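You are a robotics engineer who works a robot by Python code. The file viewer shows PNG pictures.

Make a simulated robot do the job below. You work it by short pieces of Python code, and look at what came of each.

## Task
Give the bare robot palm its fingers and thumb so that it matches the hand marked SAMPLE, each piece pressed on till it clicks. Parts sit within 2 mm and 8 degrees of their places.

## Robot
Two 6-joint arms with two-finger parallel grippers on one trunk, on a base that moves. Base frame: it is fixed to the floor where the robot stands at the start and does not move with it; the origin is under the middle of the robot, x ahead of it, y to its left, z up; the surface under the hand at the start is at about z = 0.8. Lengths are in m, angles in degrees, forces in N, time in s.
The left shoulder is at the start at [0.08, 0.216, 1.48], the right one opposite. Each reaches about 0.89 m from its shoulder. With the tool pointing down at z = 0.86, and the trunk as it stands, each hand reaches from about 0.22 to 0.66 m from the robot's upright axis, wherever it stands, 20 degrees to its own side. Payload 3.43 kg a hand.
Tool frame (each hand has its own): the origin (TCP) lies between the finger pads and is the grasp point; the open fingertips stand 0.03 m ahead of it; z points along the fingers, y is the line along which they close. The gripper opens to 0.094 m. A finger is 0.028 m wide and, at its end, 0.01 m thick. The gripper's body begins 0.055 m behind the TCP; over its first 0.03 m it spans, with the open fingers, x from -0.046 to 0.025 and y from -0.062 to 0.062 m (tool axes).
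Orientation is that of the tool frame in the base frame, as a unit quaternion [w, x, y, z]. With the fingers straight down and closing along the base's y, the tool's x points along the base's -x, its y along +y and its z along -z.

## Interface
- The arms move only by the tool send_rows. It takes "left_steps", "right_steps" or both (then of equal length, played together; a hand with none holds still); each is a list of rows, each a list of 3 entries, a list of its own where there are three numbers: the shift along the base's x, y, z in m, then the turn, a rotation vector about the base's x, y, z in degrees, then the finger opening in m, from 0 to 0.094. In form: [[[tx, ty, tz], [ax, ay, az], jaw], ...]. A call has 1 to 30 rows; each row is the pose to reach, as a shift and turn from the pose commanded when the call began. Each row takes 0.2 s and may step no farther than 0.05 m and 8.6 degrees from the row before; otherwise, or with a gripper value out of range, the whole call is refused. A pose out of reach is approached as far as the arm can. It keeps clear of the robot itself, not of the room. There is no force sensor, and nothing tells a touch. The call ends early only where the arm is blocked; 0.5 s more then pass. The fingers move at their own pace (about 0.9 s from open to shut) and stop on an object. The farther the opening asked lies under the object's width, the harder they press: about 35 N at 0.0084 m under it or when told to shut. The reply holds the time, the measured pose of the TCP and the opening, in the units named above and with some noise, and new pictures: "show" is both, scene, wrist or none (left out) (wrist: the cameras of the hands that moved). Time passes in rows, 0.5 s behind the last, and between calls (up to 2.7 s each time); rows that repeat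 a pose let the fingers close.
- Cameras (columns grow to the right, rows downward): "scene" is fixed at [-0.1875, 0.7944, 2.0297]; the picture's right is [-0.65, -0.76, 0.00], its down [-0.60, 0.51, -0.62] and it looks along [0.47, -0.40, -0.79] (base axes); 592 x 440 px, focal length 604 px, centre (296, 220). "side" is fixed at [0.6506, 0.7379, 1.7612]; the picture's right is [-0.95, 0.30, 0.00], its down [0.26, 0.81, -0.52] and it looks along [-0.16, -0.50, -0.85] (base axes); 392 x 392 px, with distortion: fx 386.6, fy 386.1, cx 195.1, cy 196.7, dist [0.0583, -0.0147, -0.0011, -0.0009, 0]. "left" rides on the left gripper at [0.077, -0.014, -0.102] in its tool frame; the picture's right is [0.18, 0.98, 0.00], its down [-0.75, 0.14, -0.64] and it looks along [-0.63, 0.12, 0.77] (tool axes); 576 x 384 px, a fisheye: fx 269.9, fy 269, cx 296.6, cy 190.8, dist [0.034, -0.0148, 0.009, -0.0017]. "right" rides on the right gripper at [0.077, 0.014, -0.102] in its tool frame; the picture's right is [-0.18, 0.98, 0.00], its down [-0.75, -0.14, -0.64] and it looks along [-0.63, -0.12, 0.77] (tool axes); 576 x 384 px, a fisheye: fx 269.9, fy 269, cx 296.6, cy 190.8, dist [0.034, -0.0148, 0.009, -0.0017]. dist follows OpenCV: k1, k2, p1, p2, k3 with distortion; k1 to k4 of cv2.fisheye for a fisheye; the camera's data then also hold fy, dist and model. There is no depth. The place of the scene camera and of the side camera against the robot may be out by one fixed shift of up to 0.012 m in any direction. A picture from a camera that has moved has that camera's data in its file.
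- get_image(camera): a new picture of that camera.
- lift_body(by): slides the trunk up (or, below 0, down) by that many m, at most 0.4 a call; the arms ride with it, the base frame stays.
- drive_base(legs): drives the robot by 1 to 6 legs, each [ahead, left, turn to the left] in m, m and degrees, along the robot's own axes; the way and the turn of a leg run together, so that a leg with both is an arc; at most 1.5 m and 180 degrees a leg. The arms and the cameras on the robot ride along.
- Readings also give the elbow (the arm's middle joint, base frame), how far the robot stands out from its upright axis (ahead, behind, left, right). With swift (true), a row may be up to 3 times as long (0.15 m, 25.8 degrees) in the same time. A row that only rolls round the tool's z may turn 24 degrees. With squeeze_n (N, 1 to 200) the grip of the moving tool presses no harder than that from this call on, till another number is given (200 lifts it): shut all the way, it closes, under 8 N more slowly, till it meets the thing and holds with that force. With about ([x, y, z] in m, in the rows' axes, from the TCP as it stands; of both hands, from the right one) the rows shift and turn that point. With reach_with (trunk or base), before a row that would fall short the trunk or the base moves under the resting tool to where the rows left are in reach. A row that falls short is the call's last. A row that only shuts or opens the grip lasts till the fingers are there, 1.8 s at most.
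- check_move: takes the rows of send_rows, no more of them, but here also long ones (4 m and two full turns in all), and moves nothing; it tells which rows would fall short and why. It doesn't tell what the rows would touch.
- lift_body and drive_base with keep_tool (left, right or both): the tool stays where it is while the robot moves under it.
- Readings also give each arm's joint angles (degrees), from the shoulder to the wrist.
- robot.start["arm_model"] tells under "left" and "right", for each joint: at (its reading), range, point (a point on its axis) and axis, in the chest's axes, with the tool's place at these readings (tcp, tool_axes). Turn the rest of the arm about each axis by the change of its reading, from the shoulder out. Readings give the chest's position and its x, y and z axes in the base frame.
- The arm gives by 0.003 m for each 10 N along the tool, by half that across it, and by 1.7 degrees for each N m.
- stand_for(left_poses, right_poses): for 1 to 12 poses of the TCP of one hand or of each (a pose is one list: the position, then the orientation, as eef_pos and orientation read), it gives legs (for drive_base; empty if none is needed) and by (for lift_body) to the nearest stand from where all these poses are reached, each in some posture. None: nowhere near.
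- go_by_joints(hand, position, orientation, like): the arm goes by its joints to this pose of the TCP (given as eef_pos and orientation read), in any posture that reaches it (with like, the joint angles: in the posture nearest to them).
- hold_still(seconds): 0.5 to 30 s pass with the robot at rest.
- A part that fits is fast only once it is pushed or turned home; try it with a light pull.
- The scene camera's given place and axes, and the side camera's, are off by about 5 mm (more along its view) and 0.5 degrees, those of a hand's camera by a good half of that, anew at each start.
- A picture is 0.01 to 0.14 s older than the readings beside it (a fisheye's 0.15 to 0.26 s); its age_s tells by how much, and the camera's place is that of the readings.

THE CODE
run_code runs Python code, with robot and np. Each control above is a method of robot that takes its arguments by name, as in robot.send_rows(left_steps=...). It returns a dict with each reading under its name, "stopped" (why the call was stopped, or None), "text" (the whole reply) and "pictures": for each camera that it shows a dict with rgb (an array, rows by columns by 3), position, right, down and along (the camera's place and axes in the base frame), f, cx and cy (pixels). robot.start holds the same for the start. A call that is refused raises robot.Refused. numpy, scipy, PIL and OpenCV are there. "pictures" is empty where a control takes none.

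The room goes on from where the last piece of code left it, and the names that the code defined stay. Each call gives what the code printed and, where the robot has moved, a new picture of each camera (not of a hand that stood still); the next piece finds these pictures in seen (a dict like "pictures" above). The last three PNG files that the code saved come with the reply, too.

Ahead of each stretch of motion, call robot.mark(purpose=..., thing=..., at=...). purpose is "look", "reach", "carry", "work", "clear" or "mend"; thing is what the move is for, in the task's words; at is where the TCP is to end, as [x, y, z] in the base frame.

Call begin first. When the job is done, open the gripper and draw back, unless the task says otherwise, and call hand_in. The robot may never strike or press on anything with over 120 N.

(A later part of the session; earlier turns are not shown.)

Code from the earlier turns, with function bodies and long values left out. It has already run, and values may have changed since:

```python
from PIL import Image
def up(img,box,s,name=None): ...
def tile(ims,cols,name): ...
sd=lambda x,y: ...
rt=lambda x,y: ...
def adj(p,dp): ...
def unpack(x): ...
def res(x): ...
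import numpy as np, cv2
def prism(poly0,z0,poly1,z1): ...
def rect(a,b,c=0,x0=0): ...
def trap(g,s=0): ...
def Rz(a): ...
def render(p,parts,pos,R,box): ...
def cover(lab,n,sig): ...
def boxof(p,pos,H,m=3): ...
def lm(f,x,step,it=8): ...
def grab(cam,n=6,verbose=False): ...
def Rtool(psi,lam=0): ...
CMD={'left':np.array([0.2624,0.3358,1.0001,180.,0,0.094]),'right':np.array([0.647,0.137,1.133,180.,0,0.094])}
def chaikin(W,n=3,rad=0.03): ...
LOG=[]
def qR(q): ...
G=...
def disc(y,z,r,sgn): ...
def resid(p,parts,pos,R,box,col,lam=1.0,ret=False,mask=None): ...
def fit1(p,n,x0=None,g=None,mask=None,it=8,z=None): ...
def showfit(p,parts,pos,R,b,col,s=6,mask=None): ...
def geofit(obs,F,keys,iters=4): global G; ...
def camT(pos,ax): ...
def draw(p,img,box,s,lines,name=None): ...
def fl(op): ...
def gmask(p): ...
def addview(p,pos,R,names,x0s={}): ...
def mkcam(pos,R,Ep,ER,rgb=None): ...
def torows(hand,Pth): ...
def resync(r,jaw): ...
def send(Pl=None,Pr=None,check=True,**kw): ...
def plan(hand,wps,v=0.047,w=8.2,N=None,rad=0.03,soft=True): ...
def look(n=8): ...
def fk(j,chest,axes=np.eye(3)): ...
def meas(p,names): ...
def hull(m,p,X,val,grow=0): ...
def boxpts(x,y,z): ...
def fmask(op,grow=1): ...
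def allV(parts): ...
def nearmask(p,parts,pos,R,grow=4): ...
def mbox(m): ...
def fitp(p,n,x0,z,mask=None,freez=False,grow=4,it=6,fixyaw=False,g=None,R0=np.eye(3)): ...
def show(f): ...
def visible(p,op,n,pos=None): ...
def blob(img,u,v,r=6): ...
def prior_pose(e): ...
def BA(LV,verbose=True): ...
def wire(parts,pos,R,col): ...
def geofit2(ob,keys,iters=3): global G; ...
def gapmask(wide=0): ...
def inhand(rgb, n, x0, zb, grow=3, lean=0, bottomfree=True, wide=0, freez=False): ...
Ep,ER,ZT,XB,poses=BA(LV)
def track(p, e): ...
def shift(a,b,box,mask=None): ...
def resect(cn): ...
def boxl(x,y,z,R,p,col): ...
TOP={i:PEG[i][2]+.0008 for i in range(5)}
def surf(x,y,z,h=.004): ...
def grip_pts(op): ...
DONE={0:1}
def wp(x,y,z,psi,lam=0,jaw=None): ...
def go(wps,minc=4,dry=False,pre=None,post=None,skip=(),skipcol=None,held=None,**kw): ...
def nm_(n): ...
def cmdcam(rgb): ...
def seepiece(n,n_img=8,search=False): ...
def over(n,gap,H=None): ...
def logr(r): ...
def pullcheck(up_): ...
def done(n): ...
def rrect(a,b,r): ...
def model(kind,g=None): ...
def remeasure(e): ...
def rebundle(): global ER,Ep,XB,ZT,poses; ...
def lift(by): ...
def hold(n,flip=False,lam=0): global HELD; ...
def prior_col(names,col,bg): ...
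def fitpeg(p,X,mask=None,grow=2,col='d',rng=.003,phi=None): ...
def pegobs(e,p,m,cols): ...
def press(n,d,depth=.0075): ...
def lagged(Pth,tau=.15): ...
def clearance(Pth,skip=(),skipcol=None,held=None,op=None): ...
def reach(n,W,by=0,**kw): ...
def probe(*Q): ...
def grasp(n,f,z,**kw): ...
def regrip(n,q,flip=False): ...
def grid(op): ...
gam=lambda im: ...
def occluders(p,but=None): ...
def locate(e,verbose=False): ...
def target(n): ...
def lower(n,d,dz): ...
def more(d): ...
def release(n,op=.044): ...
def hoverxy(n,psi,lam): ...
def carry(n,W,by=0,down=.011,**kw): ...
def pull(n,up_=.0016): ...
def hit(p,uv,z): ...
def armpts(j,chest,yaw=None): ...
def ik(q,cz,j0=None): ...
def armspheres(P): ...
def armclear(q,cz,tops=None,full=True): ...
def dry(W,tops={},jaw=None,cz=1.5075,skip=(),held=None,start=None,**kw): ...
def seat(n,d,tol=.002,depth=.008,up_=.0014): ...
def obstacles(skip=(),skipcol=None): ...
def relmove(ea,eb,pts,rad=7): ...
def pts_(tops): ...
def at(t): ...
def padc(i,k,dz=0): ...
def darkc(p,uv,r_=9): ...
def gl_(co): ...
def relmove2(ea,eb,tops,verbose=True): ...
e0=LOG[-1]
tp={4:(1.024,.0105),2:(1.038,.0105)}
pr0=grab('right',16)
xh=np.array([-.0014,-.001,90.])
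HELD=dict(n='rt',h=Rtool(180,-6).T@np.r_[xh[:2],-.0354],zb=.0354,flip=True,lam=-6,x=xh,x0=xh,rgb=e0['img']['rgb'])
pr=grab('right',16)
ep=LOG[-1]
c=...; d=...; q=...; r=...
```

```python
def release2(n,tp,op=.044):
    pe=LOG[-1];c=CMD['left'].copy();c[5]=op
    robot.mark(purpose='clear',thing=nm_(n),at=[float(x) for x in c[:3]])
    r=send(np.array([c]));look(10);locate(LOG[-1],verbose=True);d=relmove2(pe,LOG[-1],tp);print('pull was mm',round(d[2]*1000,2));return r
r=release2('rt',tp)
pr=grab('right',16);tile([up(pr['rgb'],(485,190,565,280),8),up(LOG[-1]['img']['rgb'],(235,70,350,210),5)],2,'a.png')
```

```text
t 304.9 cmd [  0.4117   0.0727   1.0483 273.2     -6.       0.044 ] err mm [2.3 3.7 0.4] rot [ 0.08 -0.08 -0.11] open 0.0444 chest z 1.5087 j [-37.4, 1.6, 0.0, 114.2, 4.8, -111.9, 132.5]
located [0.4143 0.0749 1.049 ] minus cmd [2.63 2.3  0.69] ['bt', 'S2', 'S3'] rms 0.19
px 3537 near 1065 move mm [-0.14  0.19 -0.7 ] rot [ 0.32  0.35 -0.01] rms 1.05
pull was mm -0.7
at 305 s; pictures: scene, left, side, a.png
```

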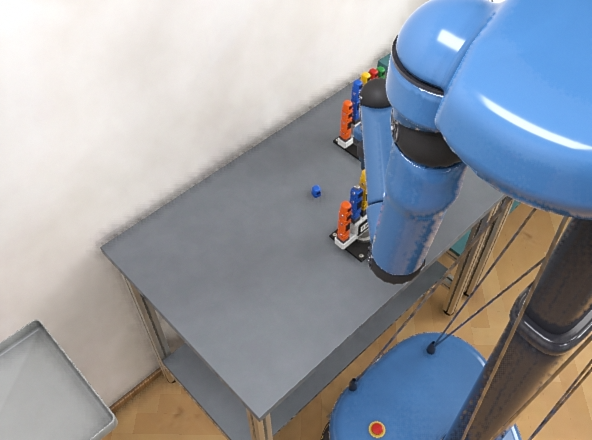

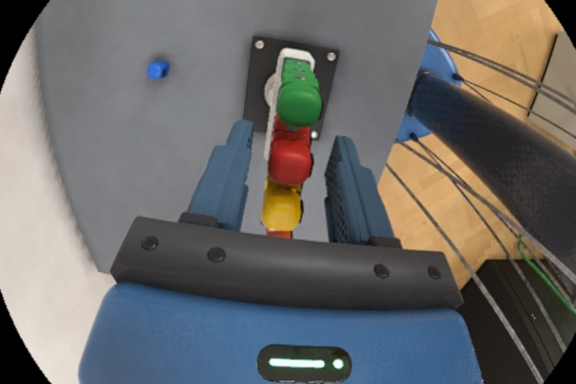

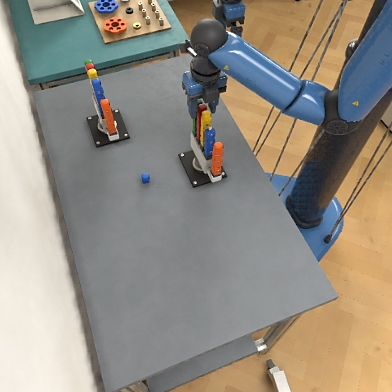

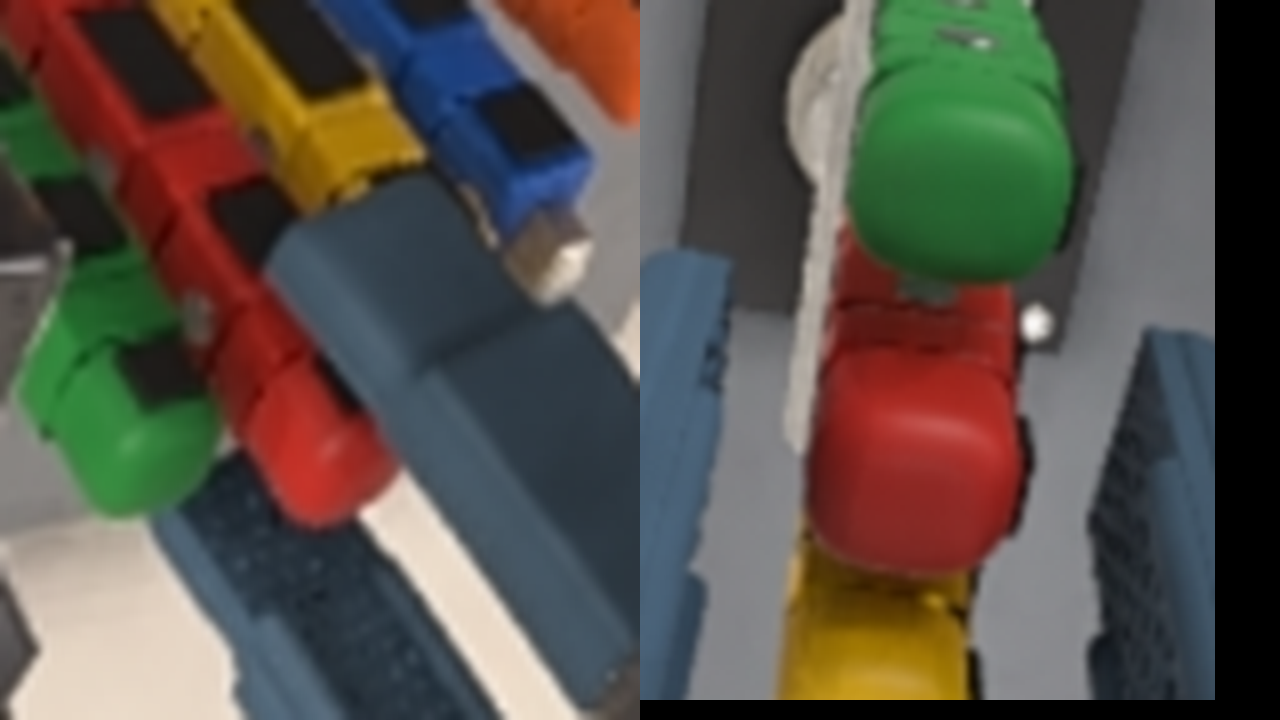

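```python
efree=LOG[-1]
c=CMD['left'].copy();c[5]=0;q=c.copy();q[2]+=.0014
robot.mark(purpose='work',thing=nm_('rt'),at=[float(x) for x in q[:3]])
r=send(np.array([c,q,q,q,q]));look(10);locate(LOG[-1],verbose=True)
d=relmove2(ep,LOG[-1],tp);d=relmove2(efree,LOG[-1],tp);pr2=grab('right',16)
tile([up(ep['img']['rgb'],(250,80,340,210),6),up(LOG[-1]['img']['rgb'],(250,80,340,210),6)],2,'a.png')
tile([up(pr0['rgb'],(485,190,565,270),7),up(pr2['rgb'],(485,190,565,270),7)],2,'b.png')
```

```text
t 306.7 cmd [  0.4117   0.0727   1.0497 273.2     -6.       0.    ] err mm [ 2.5  3.7 -1.2] rot [ 0.   -0.17 -0.27] open 0.0224 chest z 1.5087 j [-37.4, 1.5, 0.0, 114.4, 4.8, -111.8, 132.3]
located [0.4142 0.0753 1.0492] minus cmd [ 2.57  2.69 -0.47] ['bt', 'S2', 'S3'] rms 0.45
px 3427 near 1032 move mm [-0.11  0.41  0.23] rot [ 0.21  0.27 -0.08] rms 1.05
px 3500 near 990 move mm [ 0.09 -0.06  0.86] rot [-0.03  0.01 -0.08] rms 0.63
at 307 s; pictures: scene, left, side, a.png, b.png
```

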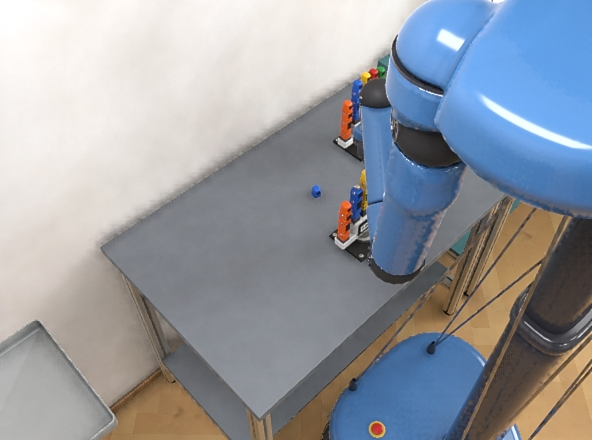

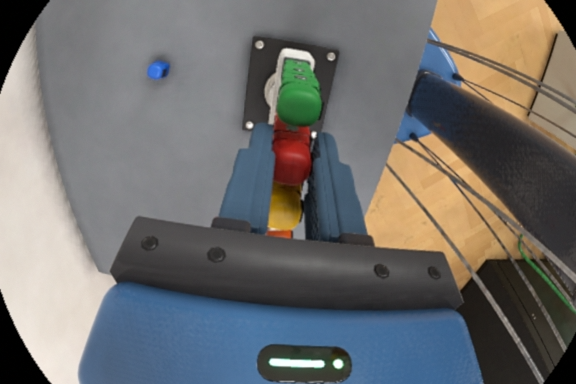

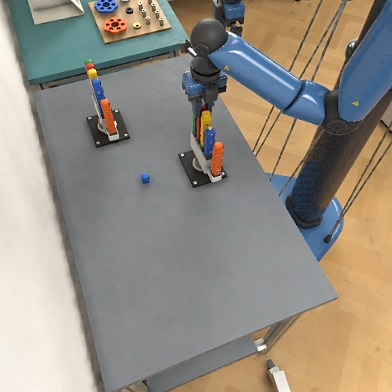

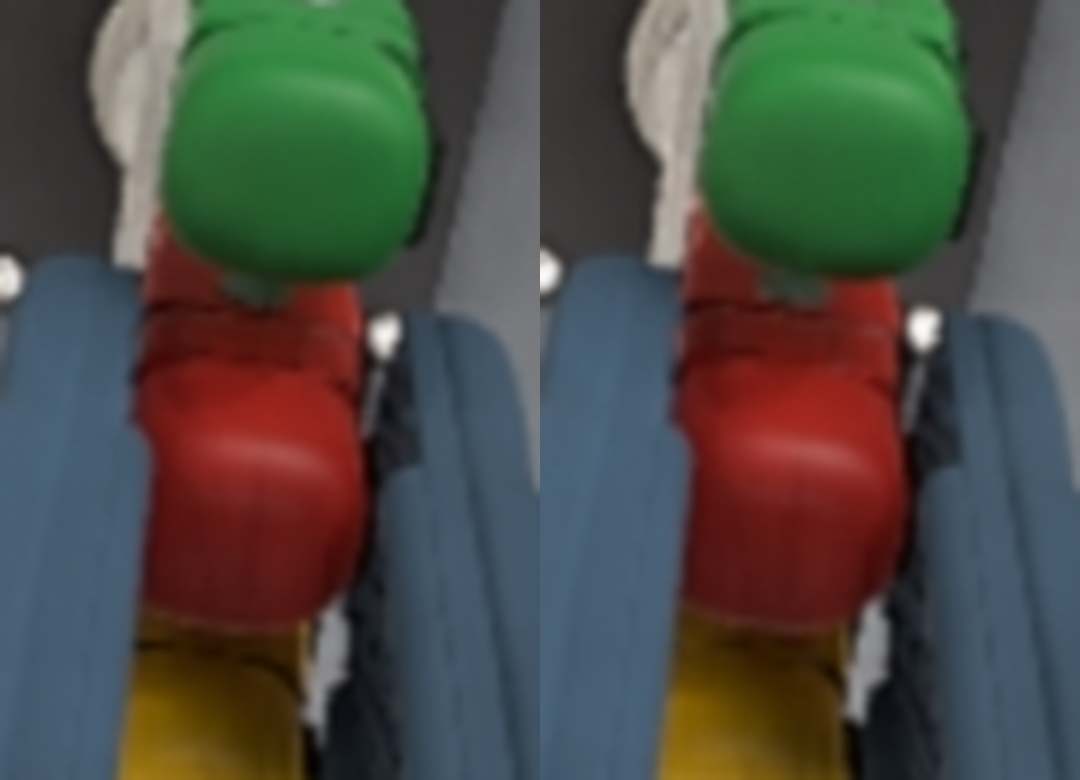

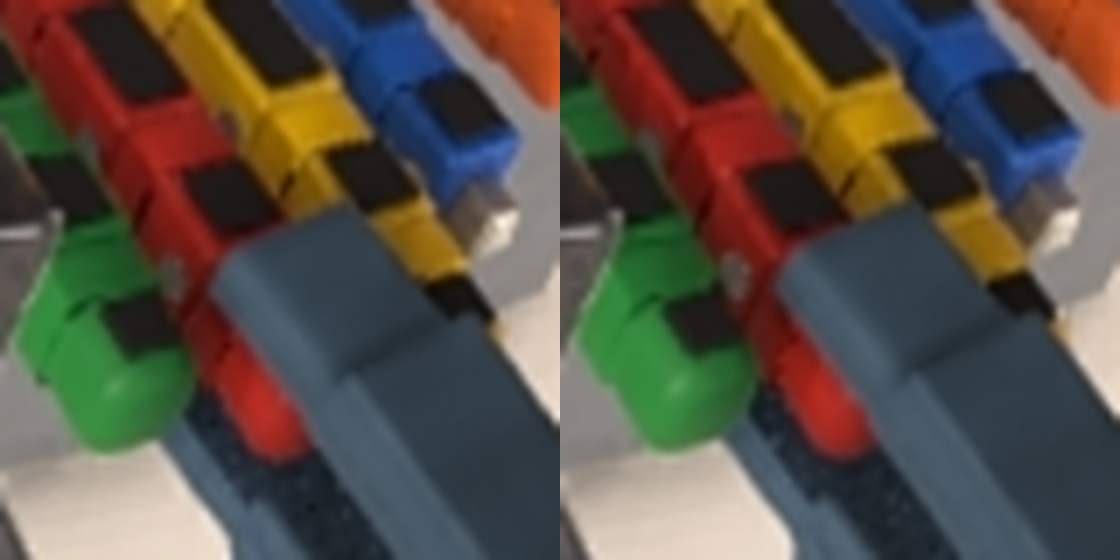

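```python
r=release2('rt',tp);d=relmove2(efree,LOG[-1],tp)
```

```text
t 307.7 cmd [  0.4117   0.0727   1.0497 273.2     -6.       0.044 ] err mm [3.3 3.9 1.2] rot [ 0.   -0.17 -0.27] open 0.0445 chest z 1.5088 j [-37.4, 1.7, 0.0, 114.5, 4.8, -112.1, 132.3]
located [0.4146 0.0752 1.0514] minus cmd [2.96 2.57 1.67] ['bt', 'S2', 'S3'] rms 0.44
px 3573 near 1054 move mm [ 0.25 -0.17  2.2 ] rot [-0.03 -0.1  -0.1 ] rms 1.0
pull was mm 2.2
px 3500 near 990 move mm [ 0.38 -0.21  3.12] rot [-0.06 -0.09 -0.18] rms 1.04
at 308 s; pictures: scene, left, side
```

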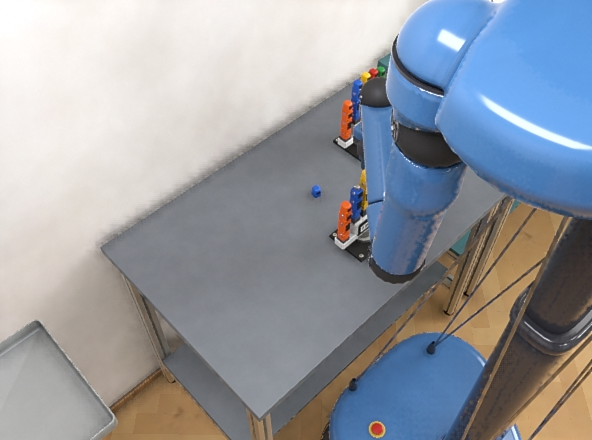

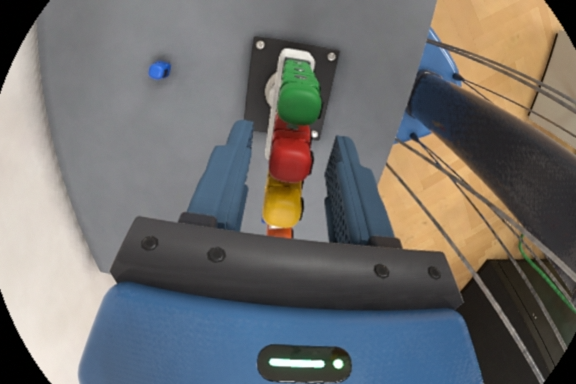

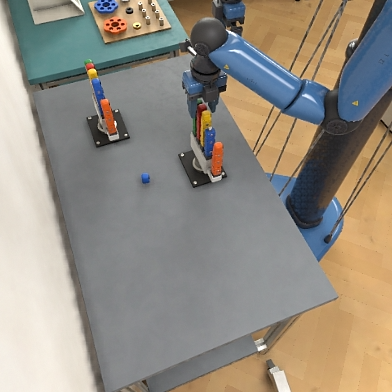

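```python
TOP[3]=1.0393;DONE[3]=4
h=hoverxy('bt',259.5,-13);by=-.03
W=[wp(.4125,.072,1.088,273.2,-14,.044),wp(.475,.078,1.085,271,-13.5,.044),wp(.57,.088,1.0,263,-13,.044),wp(*h,.885-by,259.5,-13,.044)]
P_=dry(W+[wp(*h,.835-by,259.5,-13,.044)],{},.044,skip=['bt'],rad=.012)
print(armclear(wp(*h,.835,259.5,-13),1.5085+by))
```

```text
rows 11 {'col3': 6.2, 'col4': 6.3, 'col2': 8.9, 'col1': 39.7} arm 79 j5 min -113.7 j4 min 39.0
every row is in reach
({1: 60, 2: 61, 0: 71}, [-20.0, 30.0, 0.0, 38.0, 14.0, -67.0, 95.0], 0.0)
at 308 s; pictures: scene, side
```

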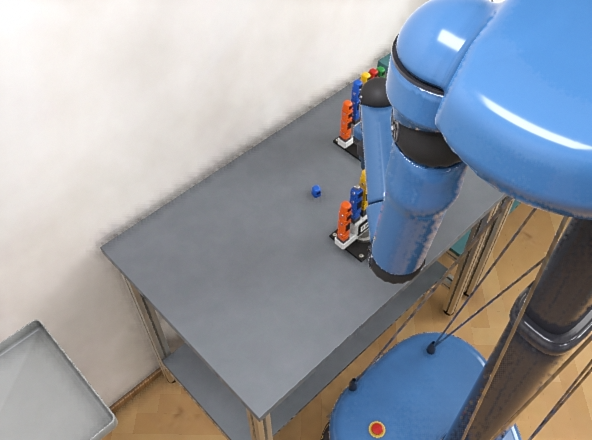

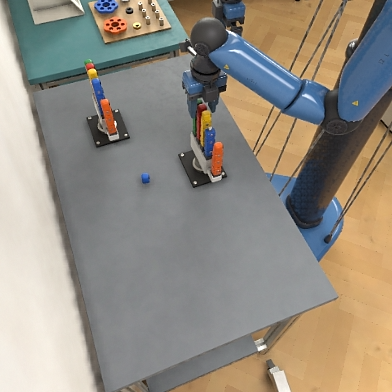

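```python
W0=W[:2]+[wp(.57,.088,.985,263,-13,.044),wp(*h,.885,259.5,-13,.044)]
a_=armclear(wp(*h,.8345,259.5,-13),1.5085);print(a_)
p1=probe(*W0,wp(*h,.8345,259.5,-13,.044));print(p1)
if 'every' in p1 and a_[1][3]>=16: by=0;W=W0
f=reach('bt',W,by=by,rad=.012)
```

```text
({2: 85, 1: 92, 3: 103}, [-20.0, 40.0, 0.0, 12.0, 16.0, -51.0, 90.0], 0.16)
every row is in reach
rows 10 clearance {'col3': 6.2, 'col4': 6.3, 'col2': 8.9, 'col1': 39.7}
t 310.3 cmd [  0.5936   0.0914   0.915  259.5    -13.       0.044 ] err mm [3.9 2.6 0.2] rot [-0.07 -0.23 -0.17] open 0.0445 chest z 1.5088 j [-19.9, 25.6, 0.0, 56.2, 13.0, -79.8, 97.2]
t 311.3 lift -0.03 err [ 2.5  1.9 -0.7] chest 1.4777 [-0.809, 0.031]
bt seen at [  0.5884   0.086  170.3273] map [  0.5928   0.087  169.5   ] rms 6.1
at 311 s; pictures: scene, right, left, side, a.png
```

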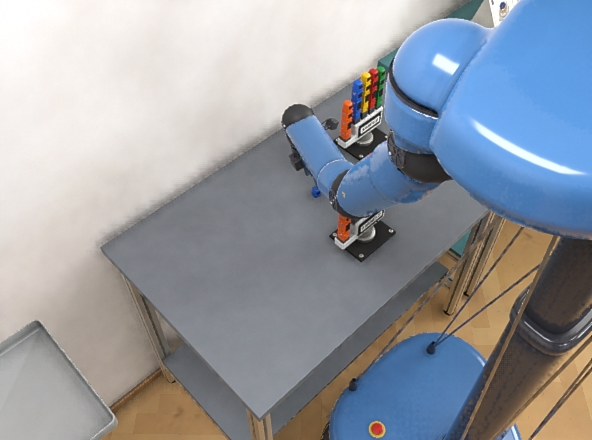

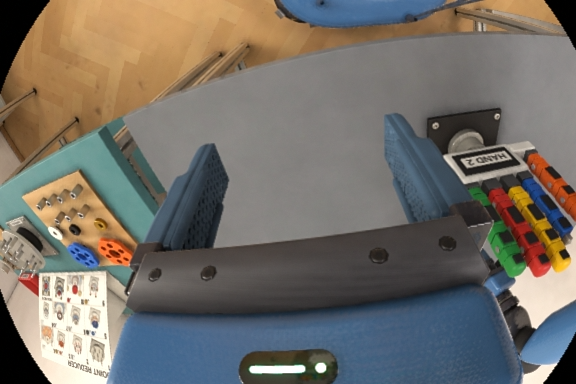

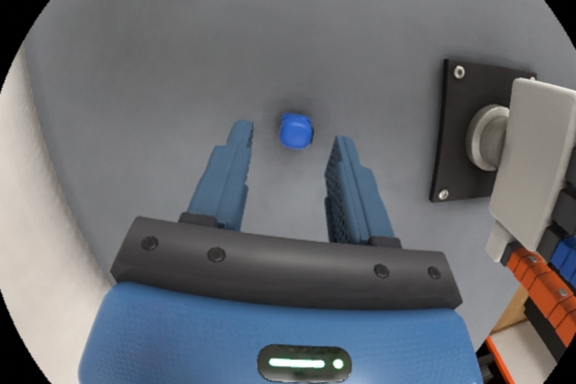

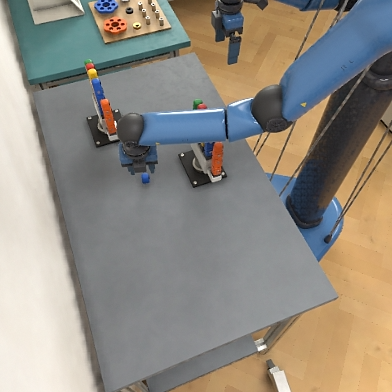

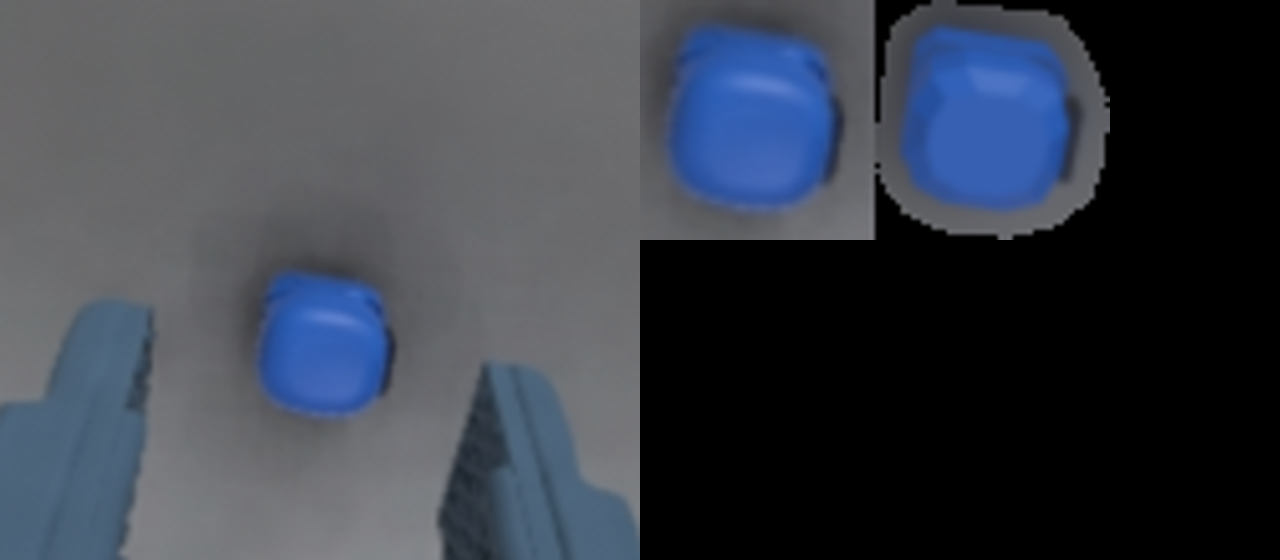

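```python
r=grasp('bt',f,.8355,flip=True,lam=-13)
if not r['stopped']:
    hold('bt',flip=True,lam=-13);HELD['x0']=HELD['x']
    T=over('bt',.018);print(T,ik(np.array(T),1.5075)[0][5])
```

```text
rows 5 clearance {'palm': 104.8, 'col3': 108.4, 'col2': 108.9, 'col4': 111.5}
t 313.4 cmd [  0.5885   0.0905   0.8355 260.3273 -13.       0.    ] err mm [3.2 2.9 1.4] rot [ 0.05 -0.05 -0.03] open 0.0222 chest z 1.4777 j [-20.2, 28.4, 0.0, 42.4, 13.7, -68.8, 95.7]
located [0.5893 0.0934 0.8362] minus cmd [0.83 2.85 0.68] ['S1', 'S3'] rms 0.75
zb cmd/located 0.0353 0.0363 in hand [ -5.0206  -0.7741 -35.5808] free z [ -5.0206  -0.7741 -35.5808] inner [ -4.8708  -0.829  -35.5808] rms 10.2 opening 0.0222
[np.float64(0.4107123161386587), np.float64(0.13627981445121284), np.float64(1.0732809578216842), 273.2, -13, 0] -113.80961464856746
at 313 s; pictures: scene, left, side, a.png
```

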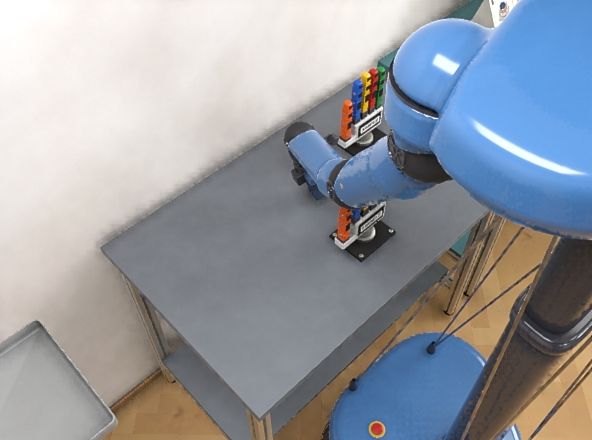

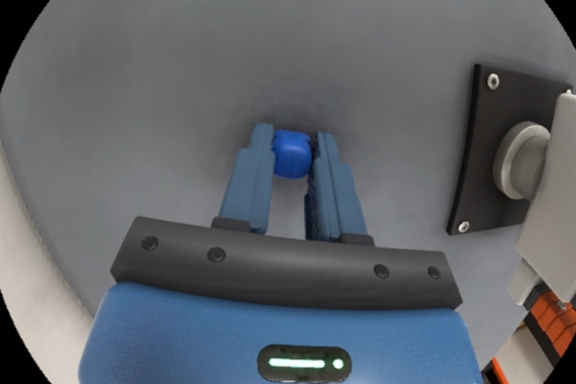

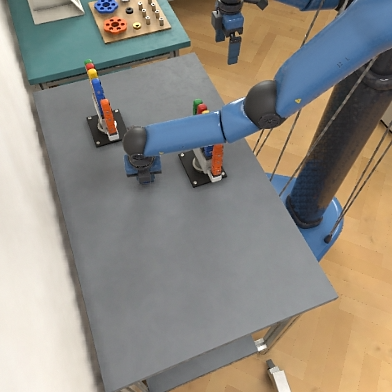

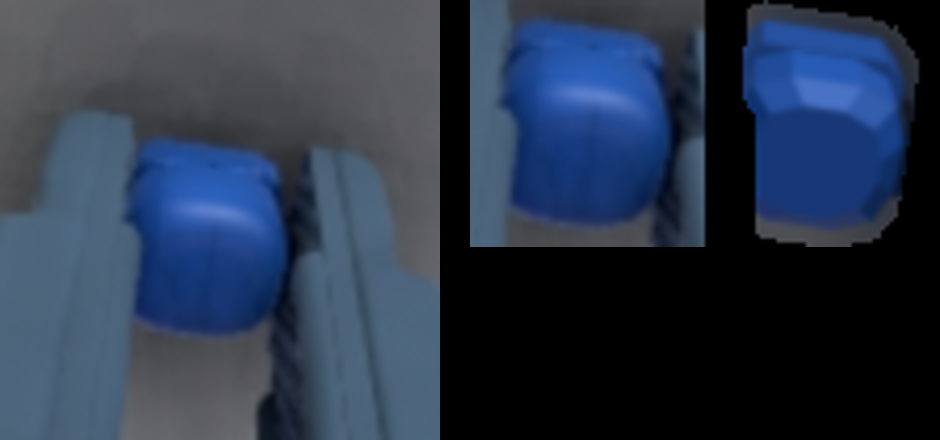

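```python
T=over('bt',.018);T[0]-=.002;T[1]+=.0002
W=[wp(.565,.118,.995,266,-13),wp(.485,.146,T[2],272.5,-13),wp(.435,.143,T[2],273.2,-13),T]
st=CMD['left']+[0,0,.03,0,0,0]
P_=dry(W,held=HELD,rad=.03,soft=False,start=st)
tt=robot.check_move(left_steps=torows('left',P_-[0,0,.03,0,0,0]))['text'];print(tt)
sv=CMD['left'].copy();CMD['left']=st;T2=np.array(T)-[0,0,.008,0,0,0];cl=clearance(np.vstack([P_,T2]),held=HELD);CMD['left']=sv;print(cl)
if 'every' in tt and min(cl.values())>=3.5: o=carry('bt',W,by=.03,down=.008,rad=.03)
```

```text
rows 9 {'col2': 5.0, 'peg1': 17.0, 'col1': 26.3, 'col3': 33.6} arm 77 j5 min -114.2 j4 min 50.0
every row is in reach
{'col2': 3.9, 'peg1': 10.0, 'col1': 20.0, 'col3': 32.6}
t 314.5 lift 0.03 err [1.7 3.2 1.1] chest 1.5072 [-0.839, 0.001]
rows 12 clearance {'col2': 3.9, 'peg1': 10.0, 'col1': 20.0, 'col3': 32.6}
t 317.0 cmd [  0.4087   0.1365   1.0653 273.2    -13.       0.    ] err mm [2.4 2.3 1.6] rot [ 0.   -0.13 -0.08] open 0.0222 chest z 1.5072 j [-24.5, -5.0, 0.0, 124.4, 12.4, -112.6, 123.1]
slip in hand mm [-0.39 -0.16] opening 0.0222
located [0.4115 0.1385 1.0672] minus cmd [2.81 2.06 1.93] ['S1', 'S3'] rms 0.17
needed shift mm {'map': [-0.85, -2.27], 'body': [-1.04, -1.72]} gap 0.0119
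at 317 s; pictures: scene, right, left, side, b.png
```

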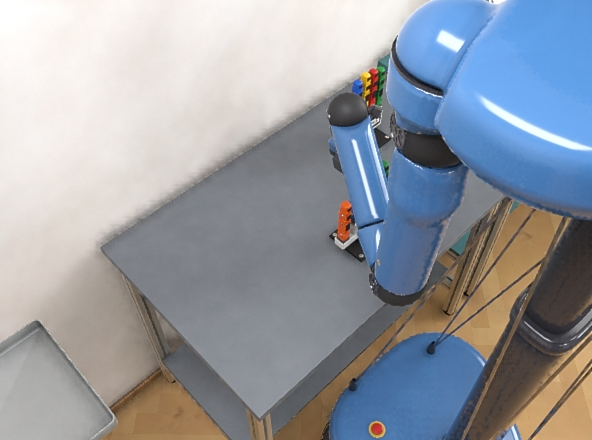

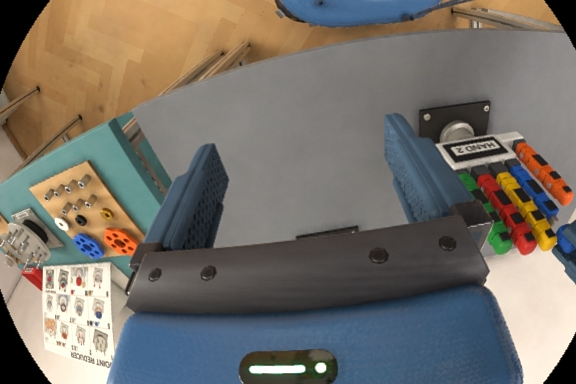

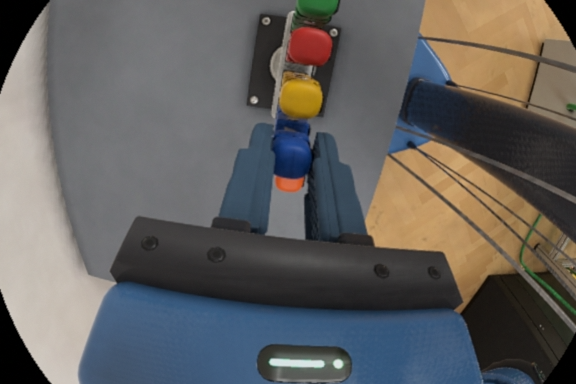

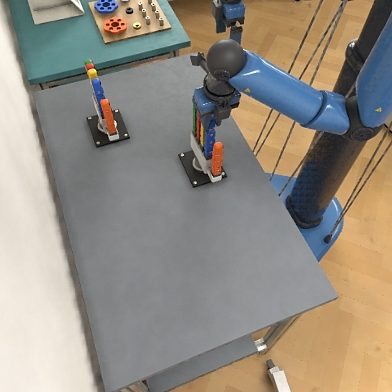

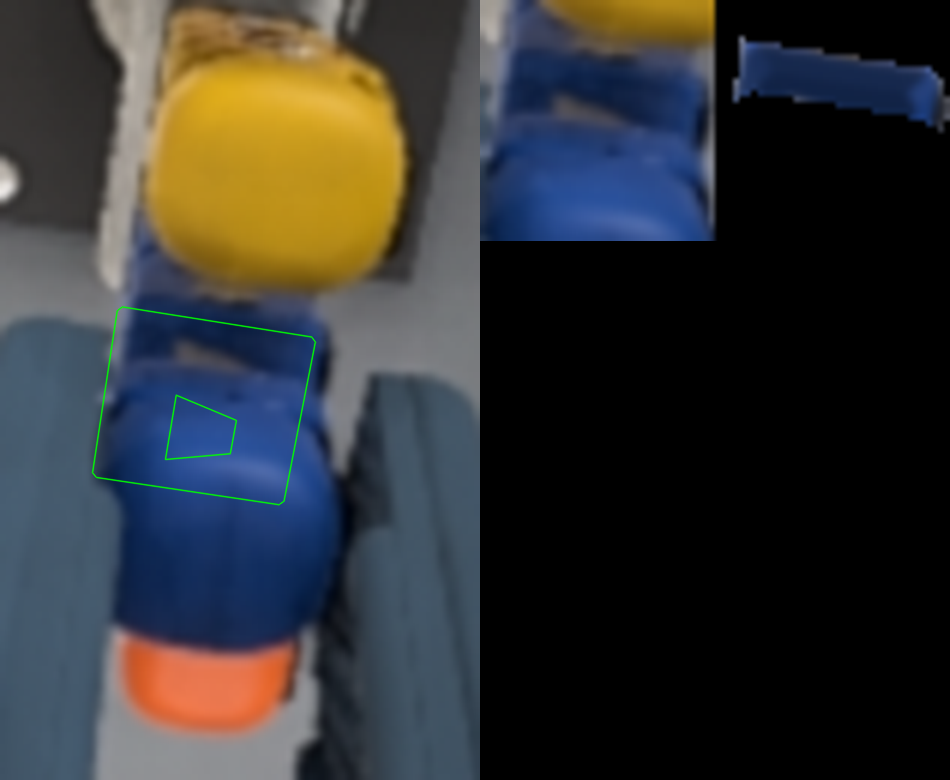

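```python
tp={2:(1.038,.0105),3:(1.033,.0105),4:(1.024,.0105)}
r=press('bt',(-.95,-1.85),depth=.0078);ep=LOG[-1];pr0=grab('right',12)
if not r['stopped'] and abs(HELD['seat'][2]-(TOP[1]-G['hp']))<.002:
    c=CMD['left'].copy();c[:2]=np.array(HELD['xy'])-HELD['lat']*.0015;c[2]=ep['P'][0][2]-.0012+.0016
    robot.mark(purpose='work',thing=nm_('bt'),at=[float(x) for x in c[:3]])
    q=c.copy();q[2]-=.002
    r=send(np.array([q,c,c,c,c]));look(10);locate(LOG[-1],verbose=True);d=relmove2(ep,LOG[-1],tp);pr1=grab('right',12)
    tile([up(ep['img']['rgb'],(250,80,340,210),6),up(LOG[-1]['img']['rgb'],(250,80,340,210),6)],2,'a.png')
    tile([up(pr0['rgb'],(496,180,576,270),7),up(pr1['rgb'],(496,180,576,270),7)],2,'b.png')
else: print('NOT AT SEAT')
```

```text
clearance {'col2': 1.2, 'col0': 22.6, 'col3': 30.0, 'col4': 59.4}
t 318.4 cmd [  0.4078   0.1338   1.036  273.2    -13.       0.    ] err mm [ 1.5  3.3 10.5] rot [-0.06 -0.7  -0.02] open 0.0221 chest z 1.5077 j [-24.9, -6.4, 0.0, 121.7, 11.9, -108.1, 122.4]
located [0.4099 0.1368 1.0469] minus cmd [ 2.13  2.99 10.97] ['S1', 'S3'] rms 0.21
slip in hand [-0.69 -0.26] underside at [0.4114 0.1317 1.0114] expected z 1.0101 force ~ 30.2
t 319.4 cmd [  0.4078   0.1348   1.0473 273.2    -13.       0.    ] err mm [3.2 2.  0.4] rot [-0.23 -0.38 -0.06] open 0.0221 chest z 1.5076 j [-24.7, -6.5, 0.0, 122.0, 12.1, -108.5, 122.4]
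located [0.4109 0.1369 1.0475] minus cmd [3.12 2.07 0.17] ['S1', 'S3'] rms 0.1
px 4446 near 3156 move mm [ 0.35  0.24 -0.32] rot [-0.16  0.16 -0.04] rms 2.82
at 319 s; pictures: scene, left, side, a.png, b.png
```

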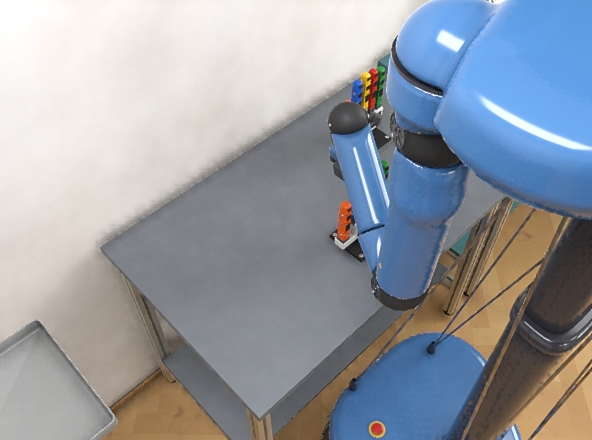

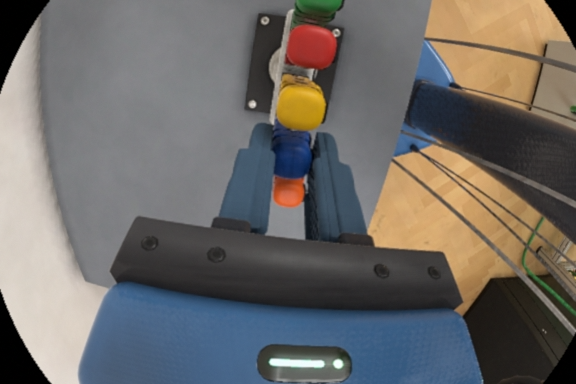

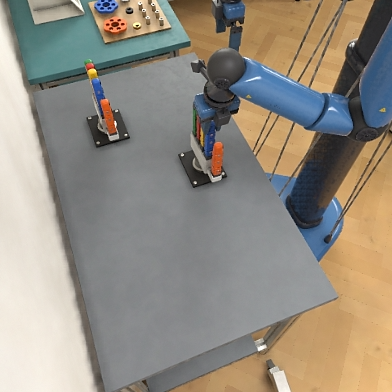

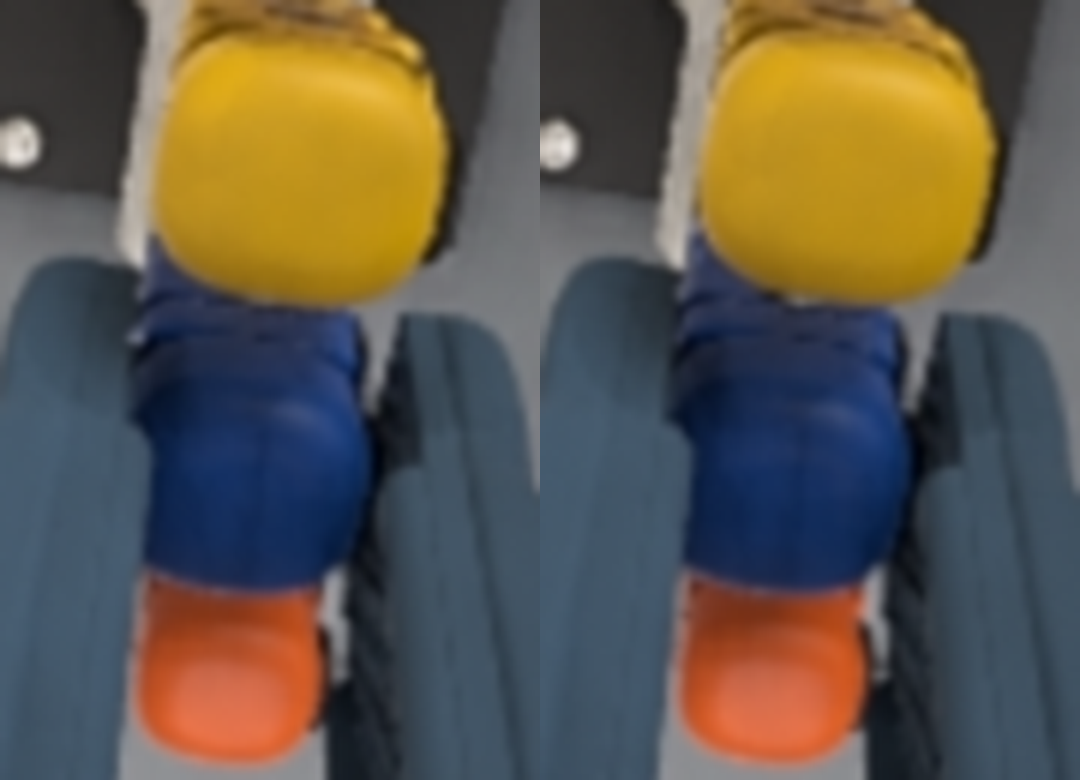

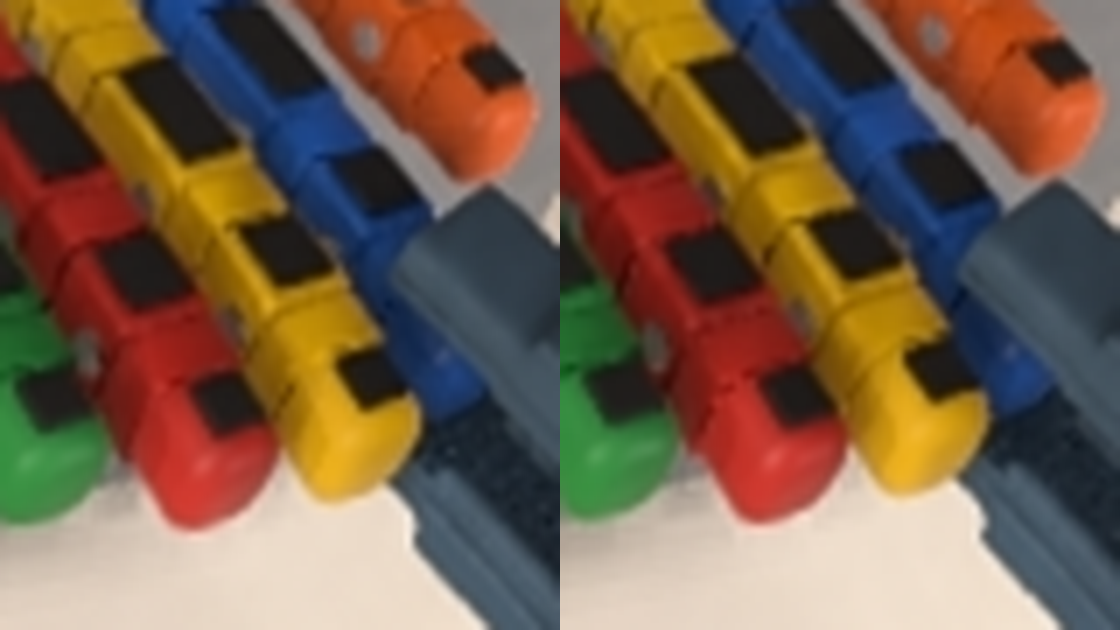

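```python
r=release2('bt',tp)
p_=mkcam(*LOG[-1]['P'],Ep,ER,LOG[-1]['img']['rgb'])
pr=grab('right',16);tile([up(pr['rgb'],(496,180,576,270),7),up(LOG[-1]['img']['rgb'],(235,70,350,210),5)],2,'a.png')
```

```text
t 320.4 cmd [  0.4078   0.1348   1.0473 273.2    -13.       0.044 ] err mm [1.6 3.7 2.2] rot [-0.32 -0.3  -0.07] open 0.0443 chest z 1.5063 j [-24.6, -6.5, 0.0, 122.3, 12.2, -108.8, 122.4]
located [0.4102 0.1376 1.0493] minus cmd [2.43 2.82 1.99] ['S1', 'S3'] rms 0.36
px 4486 near 3107 move mm [-0.77  0.84  2.51] rot [-0.1  -0.02  0.1 ] rms 2.83
pull was mm 2.51
at 320 s; pictures: scene, left, side, a.png
```

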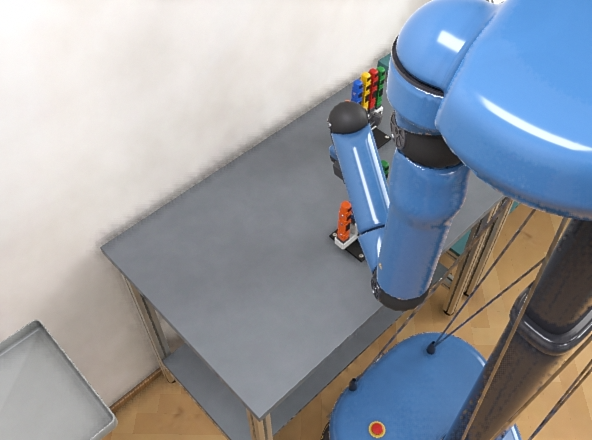

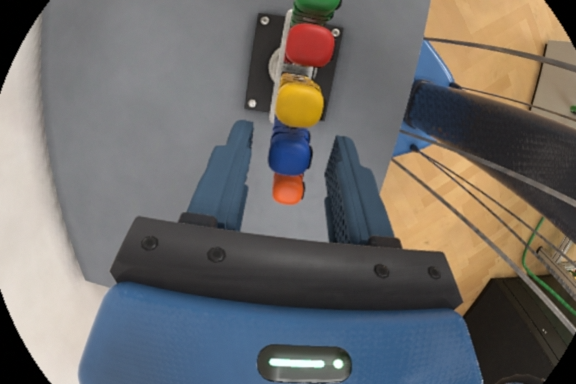

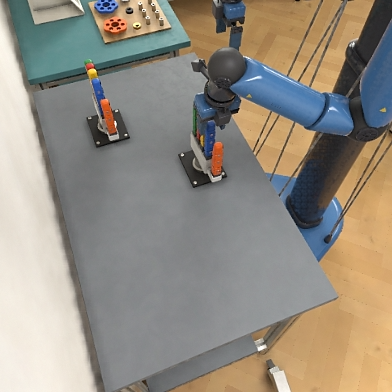

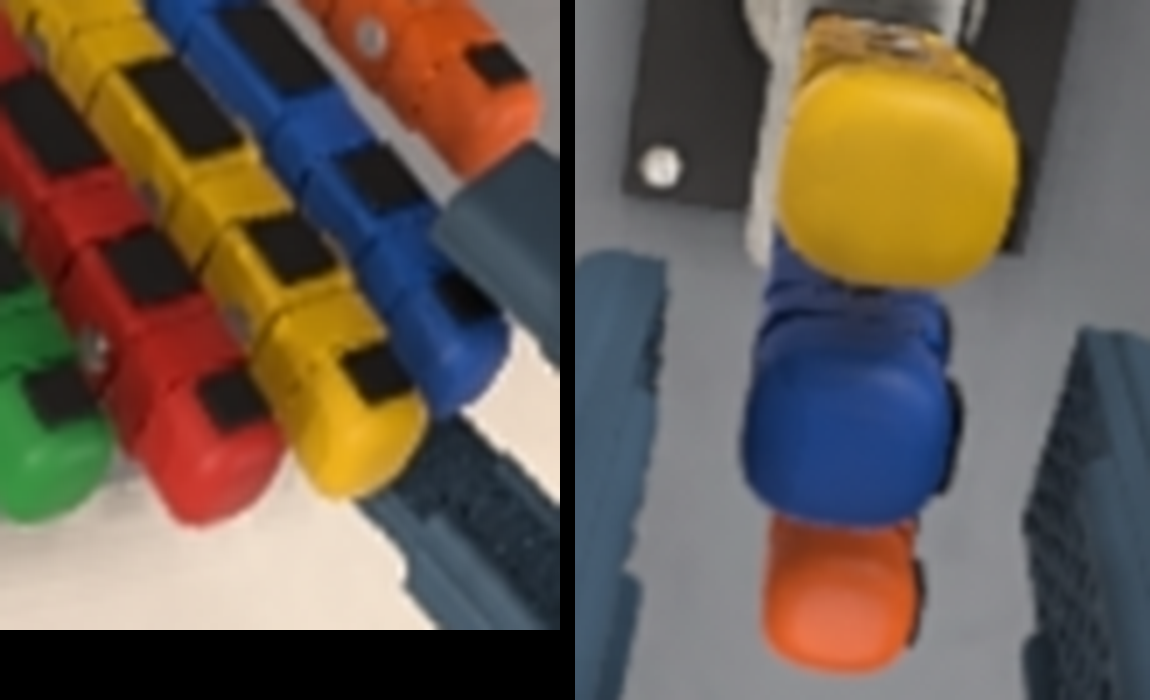

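```python
HELD['seat'][2]=TOP[1]-G['hp'];done('bt')
W=[wp(.405,.19,1.052,273.2,-14,.044),wp(.43,.27,1.035,273.2,-12,.06),wp(.46,.37,1.0,273.2,-5,.09)]
P_=dry(W,rad=.03)
cl=clearance(P_);tt=robot.check_move(left_steps=torows('left',P_))['text']
if 'every' in tt and min(cl.values())>4:
    robot.mark(purpose='clear',thing='the finished hand',at=[.46,.37,1.0])
    r=go(W,rad=.03)
    ps=grab('scene',16);pd=grab('side',16);pr=grab('right',16)
    tile([up(ps['rgb'],(325,155,405,265),8),up(ps['rgb'],(325,55,405,165),8)],2,'a.png')
    Image.fromarray(np.array(up(pr['rgb'],(420,95,576,270),6))[::-1,::-1]).save('b.png')
```

```text
column 1 top 1.0361 [('bk', False, array([0.4114, 0.1319])), ('bl', True, array([0.412 , 0.1314])), ('bm', False, array([0.4111, 0.1319])), ('bt', True, array([0.4114, 0.1317]))]
rows 9 {'col1': 5.7, 'col2': 6.6, 'col0': 21.2, 'col3': 32.8} arm 109 j5 min -112.1 j4 min 110.0
every row is in reach
rows 9 clearance {'col1': 5.7, 'col2': 6.6, 'col0': 21.2, 'col3': 32.8}
t 322.5 cmd [  0.46   0.37   1.   273.2   -5.     0.09] err mm [4.5 2.  2.2] rot [-0.27 -0.12 -0.27] open 0.0897 chest z 1.5063 j [14.3, -2.2, 0.0, 110.1, 5.4, -108.8, 80.5]
at 323 s; pictures: scene, left, side, a.png, b.png
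```

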